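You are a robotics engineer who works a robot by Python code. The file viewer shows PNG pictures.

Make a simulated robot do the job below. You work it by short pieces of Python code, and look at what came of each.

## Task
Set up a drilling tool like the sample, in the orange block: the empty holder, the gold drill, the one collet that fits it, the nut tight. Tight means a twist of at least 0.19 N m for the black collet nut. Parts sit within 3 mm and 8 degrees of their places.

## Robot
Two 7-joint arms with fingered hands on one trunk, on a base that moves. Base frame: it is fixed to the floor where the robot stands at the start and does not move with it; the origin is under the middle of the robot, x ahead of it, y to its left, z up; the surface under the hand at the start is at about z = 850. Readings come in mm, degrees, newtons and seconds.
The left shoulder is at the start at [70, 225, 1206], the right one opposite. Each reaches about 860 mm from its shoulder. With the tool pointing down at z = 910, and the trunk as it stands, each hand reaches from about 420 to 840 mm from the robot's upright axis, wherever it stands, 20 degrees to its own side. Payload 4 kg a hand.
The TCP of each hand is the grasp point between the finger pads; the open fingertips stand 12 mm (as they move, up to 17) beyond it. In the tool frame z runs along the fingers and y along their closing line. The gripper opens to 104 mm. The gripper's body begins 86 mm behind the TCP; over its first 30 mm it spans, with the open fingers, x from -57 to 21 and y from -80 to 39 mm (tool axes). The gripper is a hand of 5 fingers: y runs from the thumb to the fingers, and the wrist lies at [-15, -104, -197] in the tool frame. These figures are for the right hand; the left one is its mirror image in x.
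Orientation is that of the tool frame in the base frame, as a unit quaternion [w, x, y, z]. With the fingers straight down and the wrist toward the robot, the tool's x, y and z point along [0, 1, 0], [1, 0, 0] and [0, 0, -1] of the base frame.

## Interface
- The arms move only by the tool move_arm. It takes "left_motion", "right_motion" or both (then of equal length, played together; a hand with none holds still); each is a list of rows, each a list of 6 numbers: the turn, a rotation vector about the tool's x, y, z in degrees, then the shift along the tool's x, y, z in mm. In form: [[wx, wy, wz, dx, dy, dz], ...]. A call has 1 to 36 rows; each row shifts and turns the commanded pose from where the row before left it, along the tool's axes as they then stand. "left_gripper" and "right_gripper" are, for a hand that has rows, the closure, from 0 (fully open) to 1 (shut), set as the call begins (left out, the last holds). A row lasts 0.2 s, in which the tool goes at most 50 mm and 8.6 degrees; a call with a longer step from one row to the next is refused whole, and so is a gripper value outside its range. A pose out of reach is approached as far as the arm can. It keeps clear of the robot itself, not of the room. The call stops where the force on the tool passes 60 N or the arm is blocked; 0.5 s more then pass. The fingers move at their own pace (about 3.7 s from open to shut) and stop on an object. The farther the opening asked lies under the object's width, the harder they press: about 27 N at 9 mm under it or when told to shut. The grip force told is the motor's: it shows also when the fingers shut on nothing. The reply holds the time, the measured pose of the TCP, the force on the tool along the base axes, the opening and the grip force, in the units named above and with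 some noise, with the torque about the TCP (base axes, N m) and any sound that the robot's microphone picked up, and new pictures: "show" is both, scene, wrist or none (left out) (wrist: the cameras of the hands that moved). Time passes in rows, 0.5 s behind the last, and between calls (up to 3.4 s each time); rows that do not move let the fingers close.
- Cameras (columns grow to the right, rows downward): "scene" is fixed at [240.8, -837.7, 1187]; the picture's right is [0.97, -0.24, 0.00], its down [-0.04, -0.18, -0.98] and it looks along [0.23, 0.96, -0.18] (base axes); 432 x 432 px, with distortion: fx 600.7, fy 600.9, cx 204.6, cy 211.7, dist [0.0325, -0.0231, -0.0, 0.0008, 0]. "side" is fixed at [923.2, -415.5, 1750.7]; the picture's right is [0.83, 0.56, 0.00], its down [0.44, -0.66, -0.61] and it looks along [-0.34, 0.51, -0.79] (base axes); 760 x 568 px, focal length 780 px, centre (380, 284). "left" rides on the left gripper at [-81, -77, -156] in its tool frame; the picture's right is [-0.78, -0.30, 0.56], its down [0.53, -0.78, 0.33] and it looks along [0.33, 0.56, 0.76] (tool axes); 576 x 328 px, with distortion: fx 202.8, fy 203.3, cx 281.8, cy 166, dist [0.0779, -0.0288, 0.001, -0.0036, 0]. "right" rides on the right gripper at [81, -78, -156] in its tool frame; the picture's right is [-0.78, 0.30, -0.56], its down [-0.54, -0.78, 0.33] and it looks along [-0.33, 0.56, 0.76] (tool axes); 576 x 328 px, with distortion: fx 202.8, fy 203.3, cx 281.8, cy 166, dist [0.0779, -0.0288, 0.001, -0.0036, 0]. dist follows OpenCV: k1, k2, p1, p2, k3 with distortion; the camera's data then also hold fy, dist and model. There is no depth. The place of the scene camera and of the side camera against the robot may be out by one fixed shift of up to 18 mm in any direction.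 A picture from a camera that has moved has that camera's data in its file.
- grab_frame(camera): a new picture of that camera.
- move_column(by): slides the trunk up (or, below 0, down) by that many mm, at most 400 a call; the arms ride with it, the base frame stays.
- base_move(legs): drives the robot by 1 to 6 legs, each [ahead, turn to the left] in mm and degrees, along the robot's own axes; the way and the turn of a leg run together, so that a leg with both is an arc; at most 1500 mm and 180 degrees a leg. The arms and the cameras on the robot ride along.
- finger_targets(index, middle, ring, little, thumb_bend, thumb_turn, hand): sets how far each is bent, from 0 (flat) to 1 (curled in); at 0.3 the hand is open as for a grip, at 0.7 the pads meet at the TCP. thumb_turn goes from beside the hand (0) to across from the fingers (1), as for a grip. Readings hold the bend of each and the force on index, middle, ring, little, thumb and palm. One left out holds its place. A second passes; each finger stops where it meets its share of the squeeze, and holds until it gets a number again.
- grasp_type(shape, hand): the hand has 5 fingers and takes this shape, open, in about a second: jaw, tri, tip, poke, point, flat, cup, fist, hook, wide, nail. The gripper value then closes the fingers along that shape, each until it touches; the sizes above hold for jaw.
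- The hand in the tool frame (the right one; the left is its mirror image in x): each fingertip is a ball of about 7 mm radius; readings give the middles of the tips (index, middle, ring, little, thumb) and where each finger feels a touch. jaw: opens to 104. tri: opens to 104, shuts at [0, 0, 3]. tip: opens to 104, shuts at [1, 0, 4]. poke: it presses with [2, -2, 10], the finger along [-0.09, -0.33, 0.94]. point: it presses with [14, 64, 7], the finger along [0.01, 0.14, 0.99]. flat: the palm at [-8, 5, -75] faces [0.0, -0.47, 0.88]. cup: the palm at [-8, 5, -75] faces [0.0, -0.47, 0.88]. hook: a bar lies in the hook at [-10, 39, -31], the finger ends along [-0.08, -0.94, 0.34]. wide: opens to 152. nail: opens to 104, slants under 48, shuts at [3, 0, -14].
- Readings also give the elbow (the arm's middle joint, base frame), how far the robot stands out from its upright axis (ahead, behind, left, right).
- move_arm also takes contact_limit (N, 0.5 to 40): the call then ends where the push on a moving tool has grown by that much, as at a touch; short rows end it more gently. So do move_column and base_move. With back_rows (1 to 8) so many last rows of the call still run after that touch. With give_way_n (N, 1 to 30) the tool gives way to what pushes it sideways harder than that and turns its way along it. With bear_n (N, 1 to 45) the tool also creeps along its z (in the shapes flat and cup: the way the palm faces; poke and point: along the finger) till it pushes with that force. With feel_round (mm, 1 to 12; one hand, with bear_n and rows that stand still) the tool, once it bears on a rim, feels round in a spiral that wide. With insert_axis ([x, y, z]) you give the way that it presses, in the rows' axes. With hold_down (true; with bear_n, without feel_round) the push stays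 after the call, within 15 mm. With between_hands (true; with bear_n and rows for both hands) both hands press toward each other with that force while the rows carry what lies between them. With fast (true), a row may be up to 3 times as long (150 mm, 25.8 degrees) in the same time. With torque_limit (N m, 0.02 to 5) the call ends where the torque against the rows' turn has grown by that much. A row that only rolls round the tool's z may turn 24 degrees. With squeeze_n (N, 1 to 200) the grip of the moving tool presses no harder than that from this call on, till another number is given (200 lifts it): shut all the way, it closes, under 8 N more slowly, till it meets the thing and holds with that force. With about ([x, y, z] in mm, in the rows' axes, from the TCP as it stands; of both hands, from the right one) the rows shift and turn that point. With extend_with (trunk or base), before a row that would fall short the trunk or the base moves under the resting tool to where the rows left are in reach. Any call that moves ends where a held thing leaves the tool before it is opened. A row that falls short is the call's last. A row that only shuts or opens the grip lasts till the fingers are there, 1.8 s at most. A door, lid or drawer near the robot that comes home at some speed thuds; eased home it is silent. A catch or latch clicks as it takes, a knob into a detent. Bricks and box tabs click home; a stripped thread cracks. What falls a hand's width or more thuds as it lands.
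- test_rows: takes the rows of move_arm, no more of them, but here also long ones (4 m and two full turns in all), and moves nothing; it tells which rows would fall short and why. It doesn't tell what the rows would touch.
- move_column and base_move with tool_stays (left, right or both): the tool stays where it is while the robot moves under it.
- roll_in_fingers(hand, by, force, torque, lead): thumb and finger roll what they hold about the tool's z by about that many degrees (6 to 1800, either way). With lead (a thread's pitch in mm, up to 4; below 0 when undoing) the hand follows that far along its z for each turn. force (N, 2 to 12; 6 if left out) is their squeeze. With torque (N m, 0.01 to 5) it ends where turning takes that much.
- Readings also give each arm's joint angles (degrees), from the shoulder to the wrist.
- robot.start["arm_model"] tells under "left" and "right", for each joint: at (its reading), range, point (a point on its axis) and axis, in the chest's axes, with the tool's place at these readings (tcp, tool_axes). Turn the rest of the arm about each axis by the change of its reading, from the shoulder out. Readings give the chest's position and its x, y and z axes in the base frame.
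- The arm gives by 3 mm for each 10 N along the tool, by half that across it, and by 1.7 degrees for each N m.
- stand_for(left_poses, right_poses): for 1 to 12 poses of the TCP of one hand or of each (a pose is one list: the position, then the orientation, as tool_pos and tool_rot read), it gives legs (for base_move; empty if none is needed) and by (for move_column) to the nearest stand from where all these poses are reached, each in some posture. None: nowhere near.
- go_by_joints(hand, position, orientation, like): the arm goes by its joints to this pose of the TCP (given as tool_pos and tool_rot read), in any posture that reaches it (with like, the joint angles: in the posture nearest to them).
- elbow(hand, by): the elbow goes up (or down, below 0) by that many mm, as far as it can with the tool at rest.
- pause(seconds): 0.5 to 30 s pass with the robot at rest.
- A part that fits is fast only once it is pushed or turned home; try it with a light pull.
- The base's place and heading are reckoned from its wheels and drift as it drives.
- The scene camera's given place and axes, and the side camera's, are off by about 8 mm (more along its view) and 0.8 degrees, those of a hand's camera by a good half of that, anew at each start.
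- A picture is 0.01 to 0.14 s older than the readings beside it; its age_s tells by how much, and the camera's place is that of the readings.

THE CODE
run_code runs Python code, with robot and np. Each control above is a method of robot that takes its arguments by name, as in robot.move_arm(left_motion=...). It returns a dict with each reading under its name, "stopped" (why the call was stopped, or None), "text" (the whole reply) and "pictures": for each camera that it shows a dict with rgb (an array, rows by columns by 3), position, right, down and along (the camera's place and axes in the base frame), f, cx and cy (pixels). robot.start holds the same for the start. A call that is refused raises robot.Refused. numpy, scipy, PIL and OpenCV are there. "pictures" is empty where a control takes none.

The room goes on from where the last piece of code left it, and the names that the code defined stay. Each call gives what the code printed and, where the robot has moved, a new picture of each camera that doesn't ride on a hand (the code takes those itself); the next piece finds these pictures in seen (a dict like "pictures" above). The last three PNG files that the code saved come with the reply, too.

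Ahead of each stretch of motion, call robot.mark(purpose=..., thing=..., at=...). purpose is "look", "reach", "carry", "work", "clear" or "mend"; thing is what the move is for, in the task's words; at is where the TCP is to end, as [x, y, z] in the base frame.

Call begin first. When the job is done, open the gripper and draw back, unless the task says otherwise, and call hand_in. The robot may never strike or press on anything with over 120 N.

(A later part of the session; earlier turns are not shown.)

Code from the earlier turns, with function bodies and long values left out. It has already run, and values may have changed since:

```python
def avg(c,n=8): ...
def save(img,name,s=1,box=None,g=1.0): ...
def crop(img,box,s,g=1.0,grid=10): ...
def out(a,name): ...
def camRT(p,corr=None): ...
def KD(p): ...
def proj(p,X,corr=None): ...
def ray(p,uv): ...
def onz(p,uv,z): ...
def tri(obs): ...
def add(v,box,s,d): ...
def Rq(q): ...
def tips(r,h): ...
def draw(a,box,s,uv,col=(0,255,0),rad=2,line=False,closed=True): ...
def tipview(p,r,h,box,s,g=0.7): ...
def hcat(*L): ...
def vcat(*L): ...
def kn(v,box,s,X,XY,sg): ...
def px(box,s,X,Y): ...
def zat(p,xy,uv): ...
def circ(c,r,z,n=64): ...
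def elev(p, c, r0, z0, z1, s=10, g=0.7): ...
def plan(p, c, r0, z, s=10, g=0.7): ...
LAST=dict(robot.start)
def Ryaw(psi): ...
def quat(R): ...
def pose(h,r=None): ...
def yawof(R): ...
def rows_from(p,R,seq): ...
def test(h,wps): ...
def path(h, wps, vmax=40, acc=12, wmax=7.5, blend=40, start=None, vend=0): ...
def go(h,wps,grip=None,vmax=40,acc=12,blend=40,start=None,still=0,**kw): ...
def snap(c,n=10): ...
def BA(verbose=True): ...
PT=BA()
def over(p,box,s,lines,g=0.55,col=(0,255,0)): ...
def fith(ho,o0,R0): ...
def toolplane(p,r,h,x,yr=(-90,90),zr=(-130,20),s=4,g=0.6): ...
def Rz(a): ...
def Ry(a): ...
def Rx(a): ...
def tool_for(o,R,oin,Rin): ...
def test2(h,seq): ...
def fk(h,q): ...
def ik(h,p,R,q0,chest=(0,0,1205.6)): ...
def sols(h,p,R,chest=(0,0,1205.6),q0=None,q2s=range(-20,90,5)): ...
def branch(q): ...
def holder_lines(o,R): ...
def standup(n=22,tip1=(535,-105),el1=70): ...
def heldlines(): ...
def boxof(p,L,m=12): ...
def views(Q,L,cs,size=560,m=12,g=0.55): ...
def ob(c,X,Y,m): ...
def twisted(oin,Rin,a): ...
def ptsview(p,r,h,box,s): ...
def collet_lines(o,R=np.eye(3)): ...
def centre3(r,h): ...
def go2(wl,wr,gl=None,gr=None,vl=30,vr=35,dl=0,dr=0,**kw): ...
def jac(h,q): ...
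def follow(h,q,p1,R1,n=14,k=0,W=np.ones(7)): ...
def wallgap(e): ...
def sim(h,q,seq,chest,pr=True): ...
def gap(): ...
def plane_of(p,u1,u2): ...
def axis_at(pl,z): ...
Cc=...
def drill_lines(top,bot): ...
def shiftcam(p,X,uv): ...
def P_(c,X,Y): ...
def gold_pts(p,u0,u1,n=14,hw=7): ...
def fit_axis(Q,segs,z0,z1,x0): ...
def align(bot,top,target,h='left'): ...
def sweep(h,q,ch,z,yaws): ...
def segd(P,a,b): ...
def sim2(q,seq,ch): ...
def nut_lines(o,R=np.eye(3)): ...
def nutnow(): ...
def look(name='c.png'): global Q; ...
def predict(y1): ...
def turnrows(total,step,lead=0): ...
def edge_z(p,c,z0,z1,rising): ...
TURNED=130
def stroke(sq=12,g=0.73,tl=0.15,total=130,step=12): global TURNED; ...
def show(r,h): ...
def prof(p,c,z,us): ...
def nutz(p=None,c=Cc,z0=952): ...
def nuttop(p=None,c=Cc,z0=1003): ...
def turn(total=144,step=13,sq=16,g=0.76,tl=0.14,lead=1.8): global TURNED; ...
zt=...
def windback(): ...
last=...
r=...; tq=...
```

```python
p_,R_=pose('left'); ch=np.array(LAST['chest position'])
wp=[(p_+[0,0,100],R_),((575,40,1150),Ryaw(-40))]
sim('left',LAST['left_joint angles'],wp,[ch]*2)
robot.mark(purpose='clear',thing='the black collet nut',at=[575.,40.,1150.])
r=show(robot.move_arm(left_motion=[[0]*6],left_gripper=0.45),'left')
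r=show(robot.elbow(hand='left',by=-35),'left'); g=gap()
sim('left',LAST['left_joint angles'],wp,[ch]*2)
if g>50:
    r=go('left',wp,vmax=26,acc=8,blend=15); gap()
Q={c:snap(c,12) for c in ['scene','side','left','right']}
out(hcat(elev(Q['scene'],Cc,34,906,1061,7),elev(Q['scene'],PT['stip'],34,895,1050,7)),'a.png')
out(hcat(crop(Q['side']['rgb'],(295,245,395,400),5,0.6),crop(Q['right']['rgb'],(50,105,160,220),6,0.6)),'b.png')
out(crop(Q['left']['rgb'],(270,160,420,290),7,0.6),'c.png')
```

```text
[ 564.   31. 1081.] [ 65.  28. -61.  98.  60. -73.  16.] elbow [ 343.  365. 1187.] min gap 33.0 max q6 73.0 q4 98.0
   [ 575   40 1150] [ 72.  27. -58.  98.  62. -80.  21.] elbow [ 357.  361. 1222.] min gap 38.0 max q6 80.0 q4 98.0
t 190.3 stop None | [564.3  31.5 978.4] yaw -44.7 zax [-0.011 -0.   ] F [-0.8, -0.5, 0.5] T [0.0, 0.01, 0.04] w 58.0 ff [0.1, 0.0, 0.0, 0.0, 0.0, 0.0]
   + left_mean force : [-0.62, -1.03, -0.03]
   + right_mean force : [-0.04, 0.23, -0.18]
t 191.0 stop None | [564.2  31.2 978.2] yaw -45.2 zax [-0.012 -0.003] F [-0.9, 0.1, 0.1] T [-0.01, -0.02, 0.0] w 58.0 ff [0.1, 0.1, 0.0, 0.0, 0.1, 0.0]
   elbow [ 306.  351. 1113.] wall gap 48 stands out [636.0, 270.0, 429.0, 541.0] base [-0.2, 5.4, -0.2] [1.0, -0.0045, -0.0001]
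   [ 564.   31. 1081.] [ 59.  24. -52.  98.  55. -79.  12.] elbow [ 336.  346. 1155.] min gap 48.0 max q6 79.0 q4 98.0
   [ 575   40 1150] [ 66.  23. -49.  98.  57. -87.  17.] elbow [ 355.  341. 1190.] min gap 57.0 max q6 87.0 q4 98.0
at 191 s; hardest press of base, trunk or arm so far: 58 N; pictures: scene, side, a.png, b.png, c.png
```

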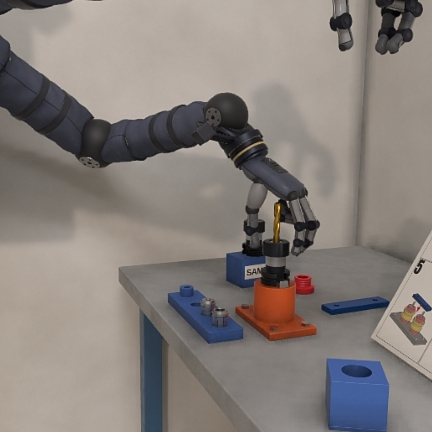

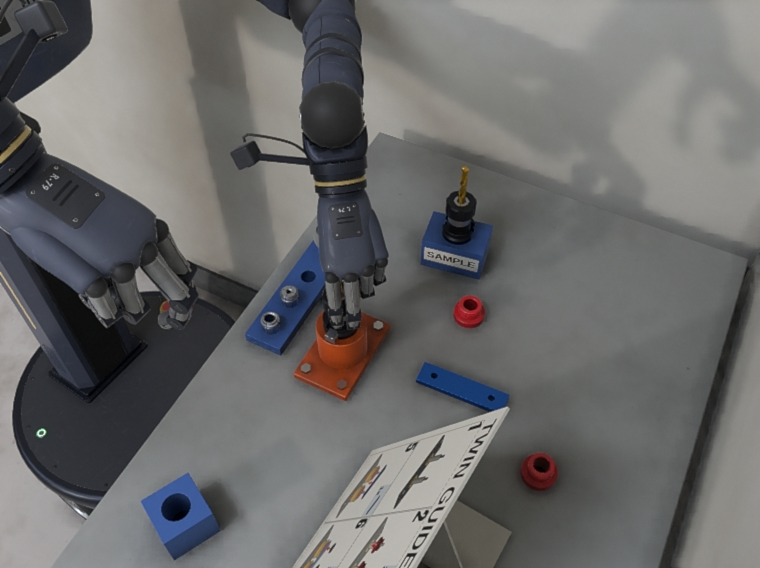

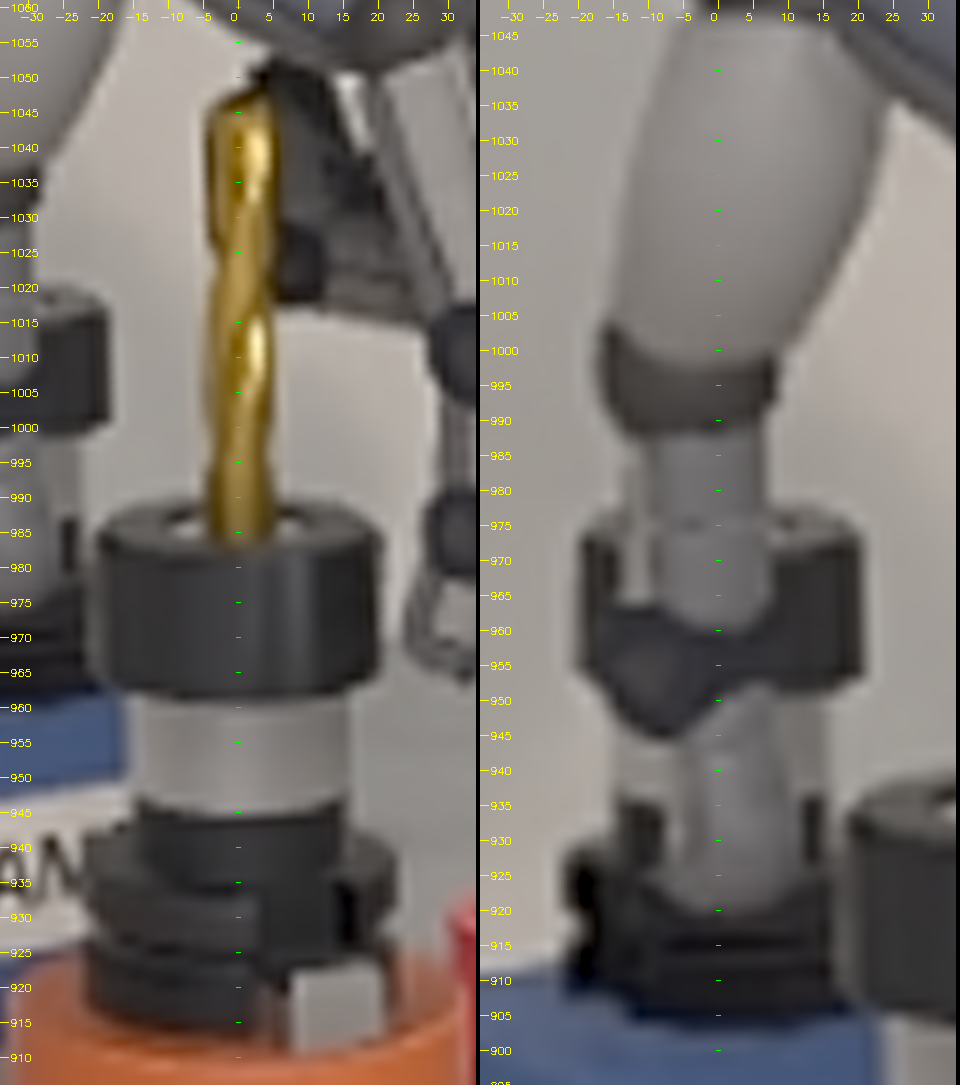

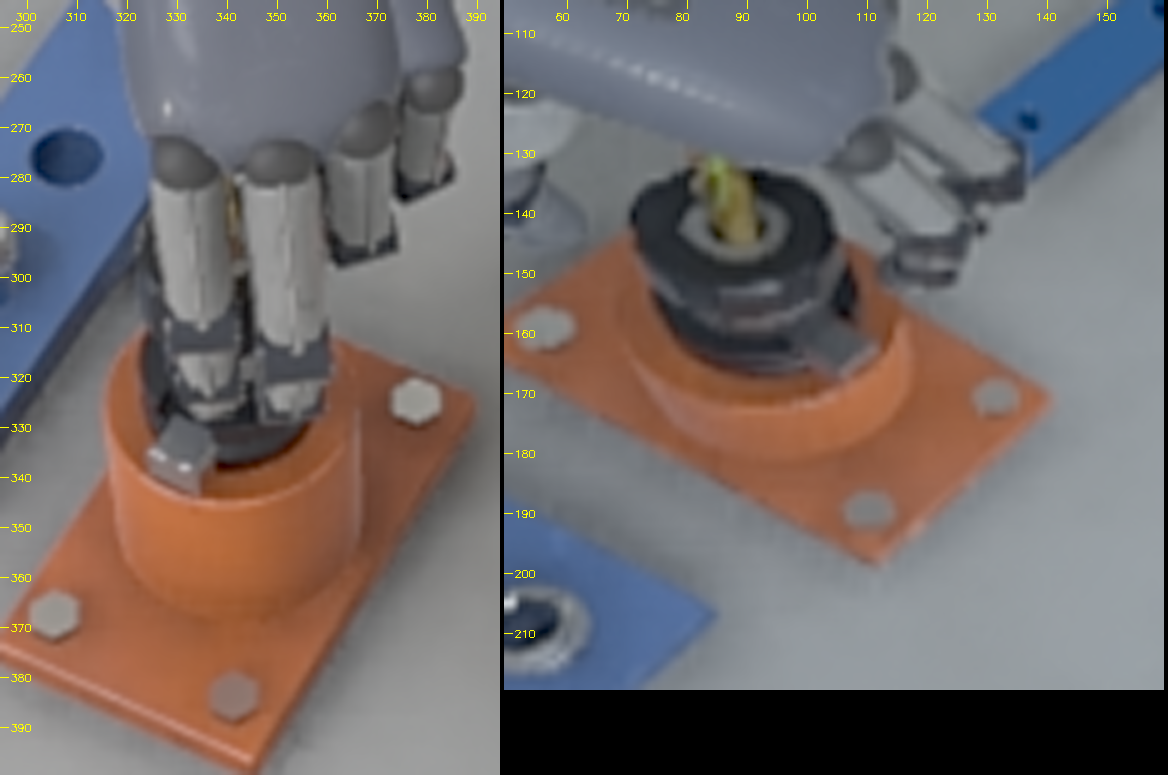

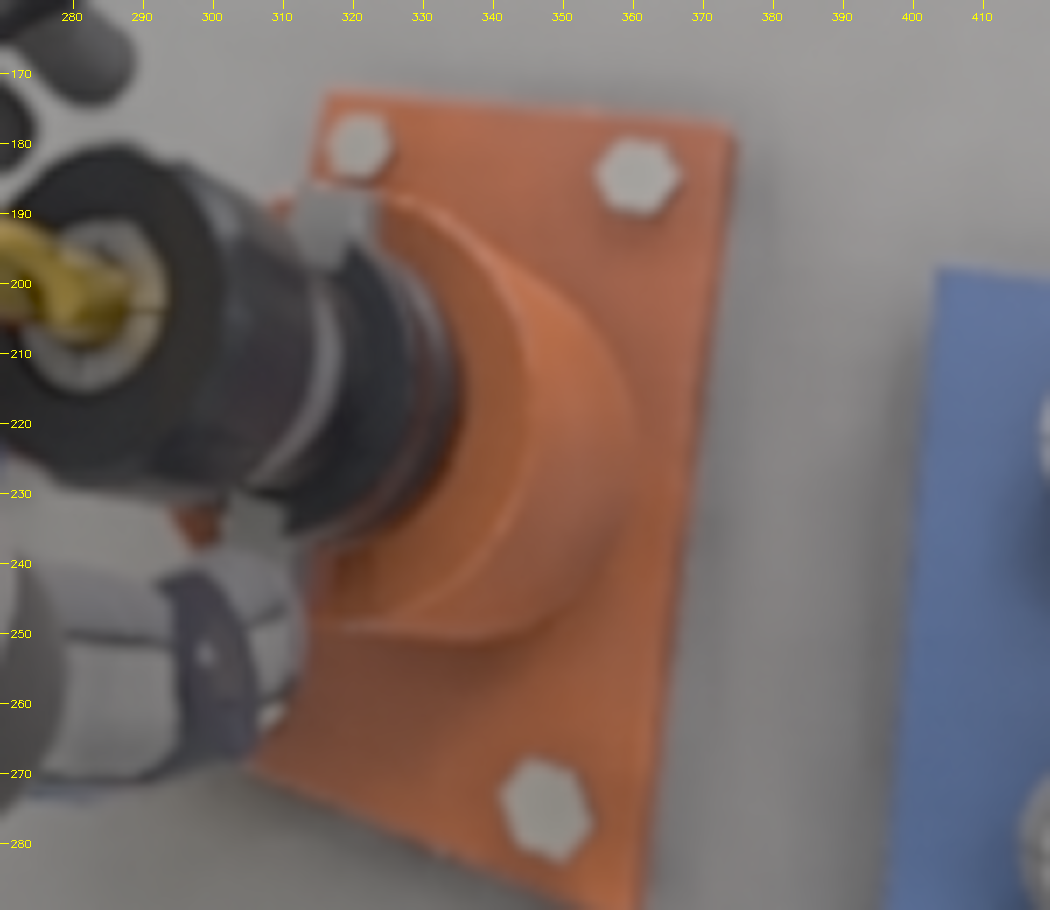

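```python
r=go('left',wp,grip=0.0,vmax=26,acc=8,blend=15); gap()
Q={c:snap(c,12) for c in ['scene','side','left','right']}
out(hcat(elev(Q['scene'],Cc,34,906,1061,7),elev(Q['scene'],PT['stip'],34,895,1050,7)),'a.png')
out(crop(Q['left']['rgb'],(200,100,576,328),4,0.7,50),'b.png')
```

```text
t 193.4 stop None | [ 576.    37.5 1151.2] yaw -40.3 zax [0.005 0.004] F [0.1, 0.1, 0.1] T [0.02, 0.0, 0.03] w 96.7 ff [0.1, 0.0, 0.0, 0.1, 0.0, 0.0]
   elbow [ 356.  341. 1189.] wall gap 64 stands out [646.0, 270.0, 418.0, 541.0] base [-0.2, 5.4, -0.2] [1.0, -0.0045, -0.0002]
at 207 s; hardest press of base, trunk or arm so far: 58 N; pictures: scene, side, a.png, b.png
```

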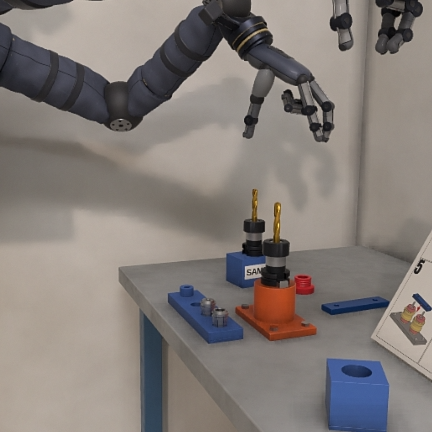

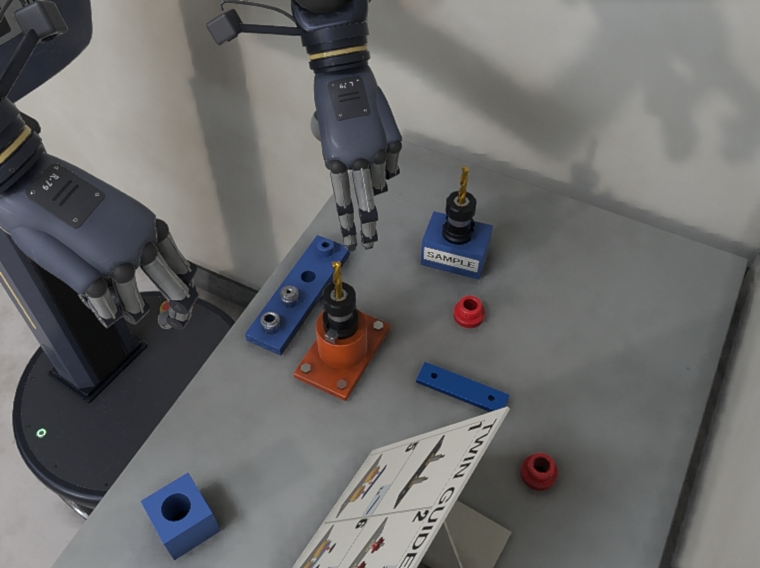

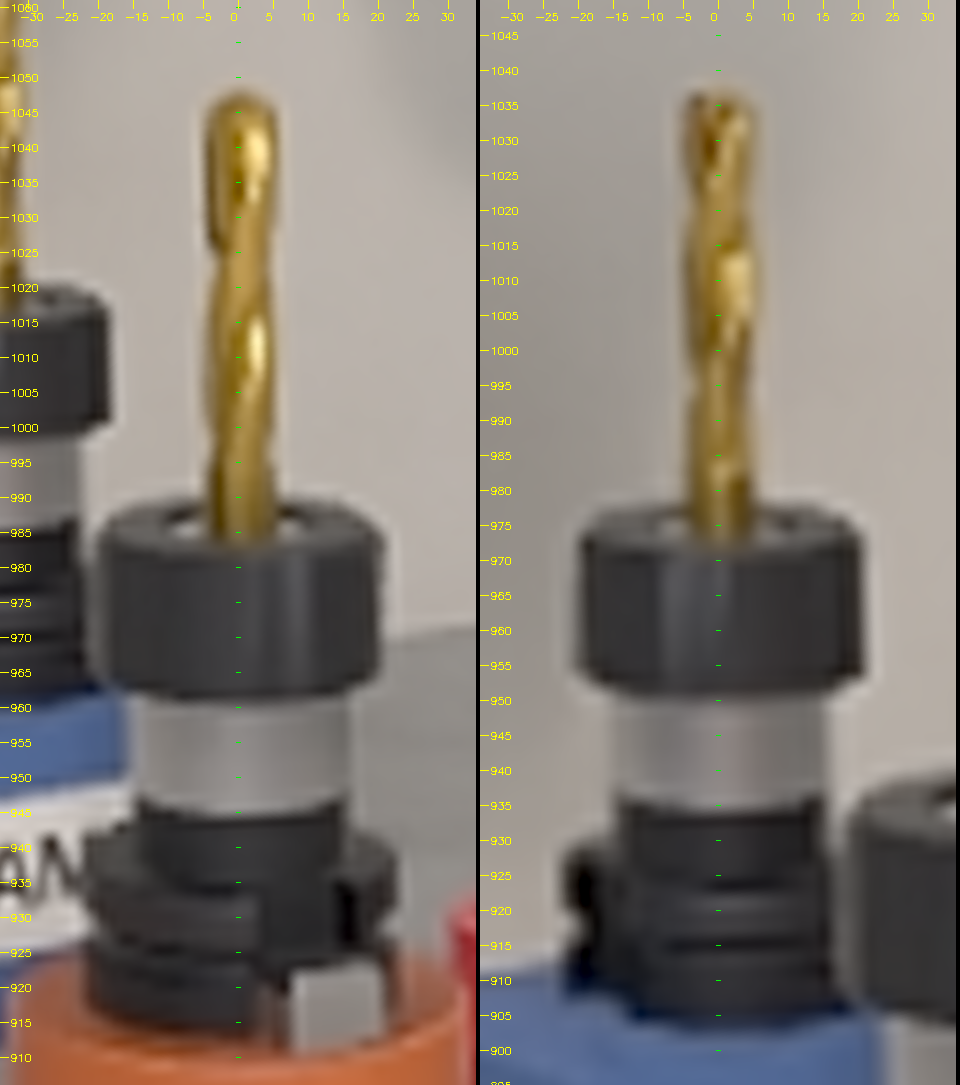

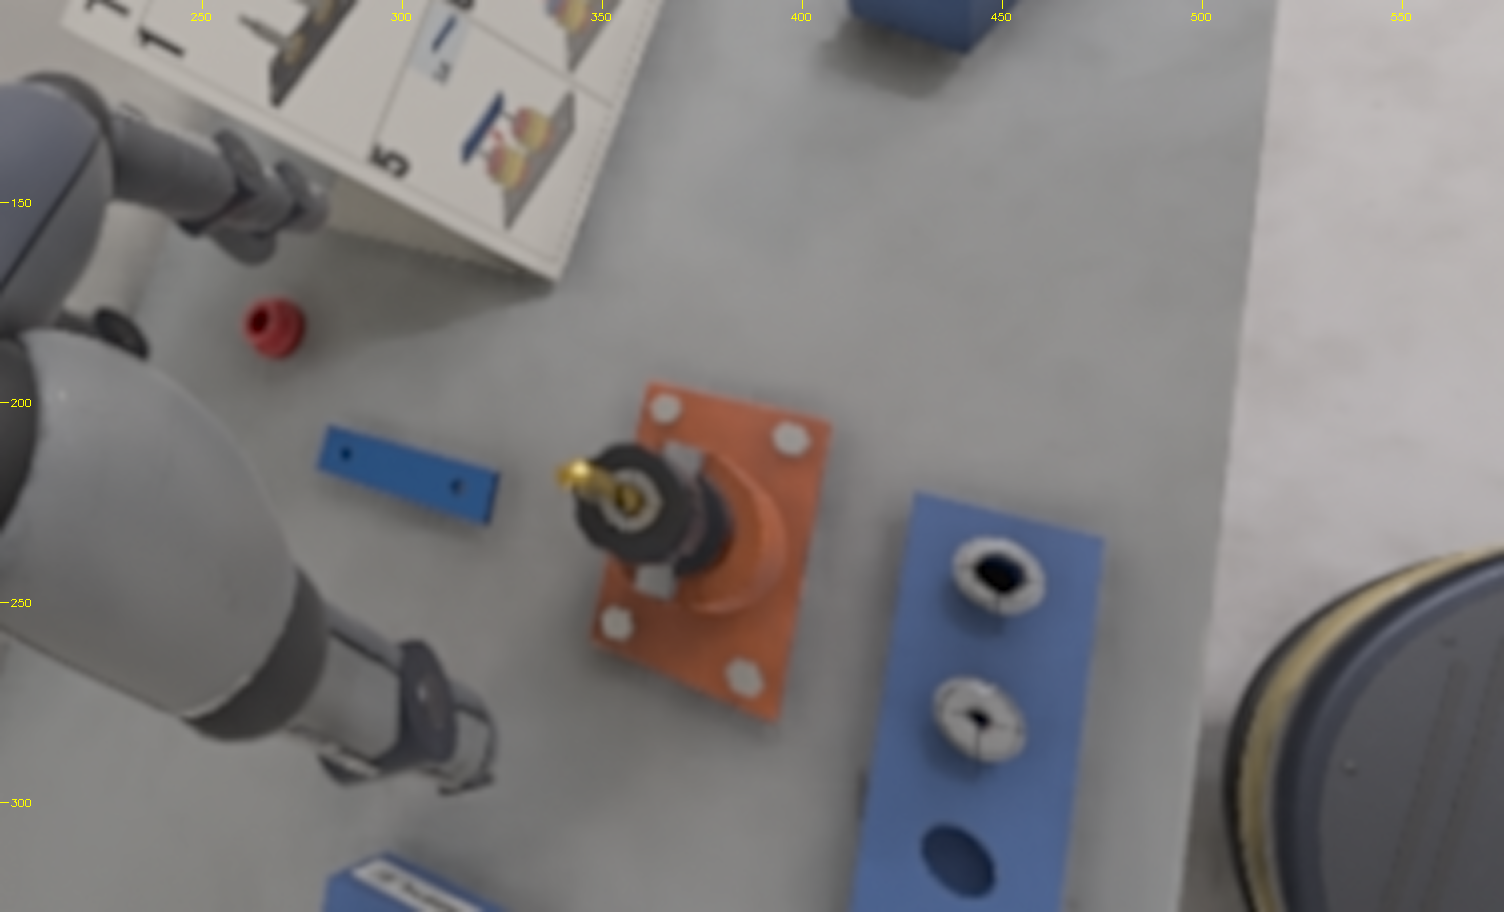

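Request:
hand_in()

```text
Handed in.
```

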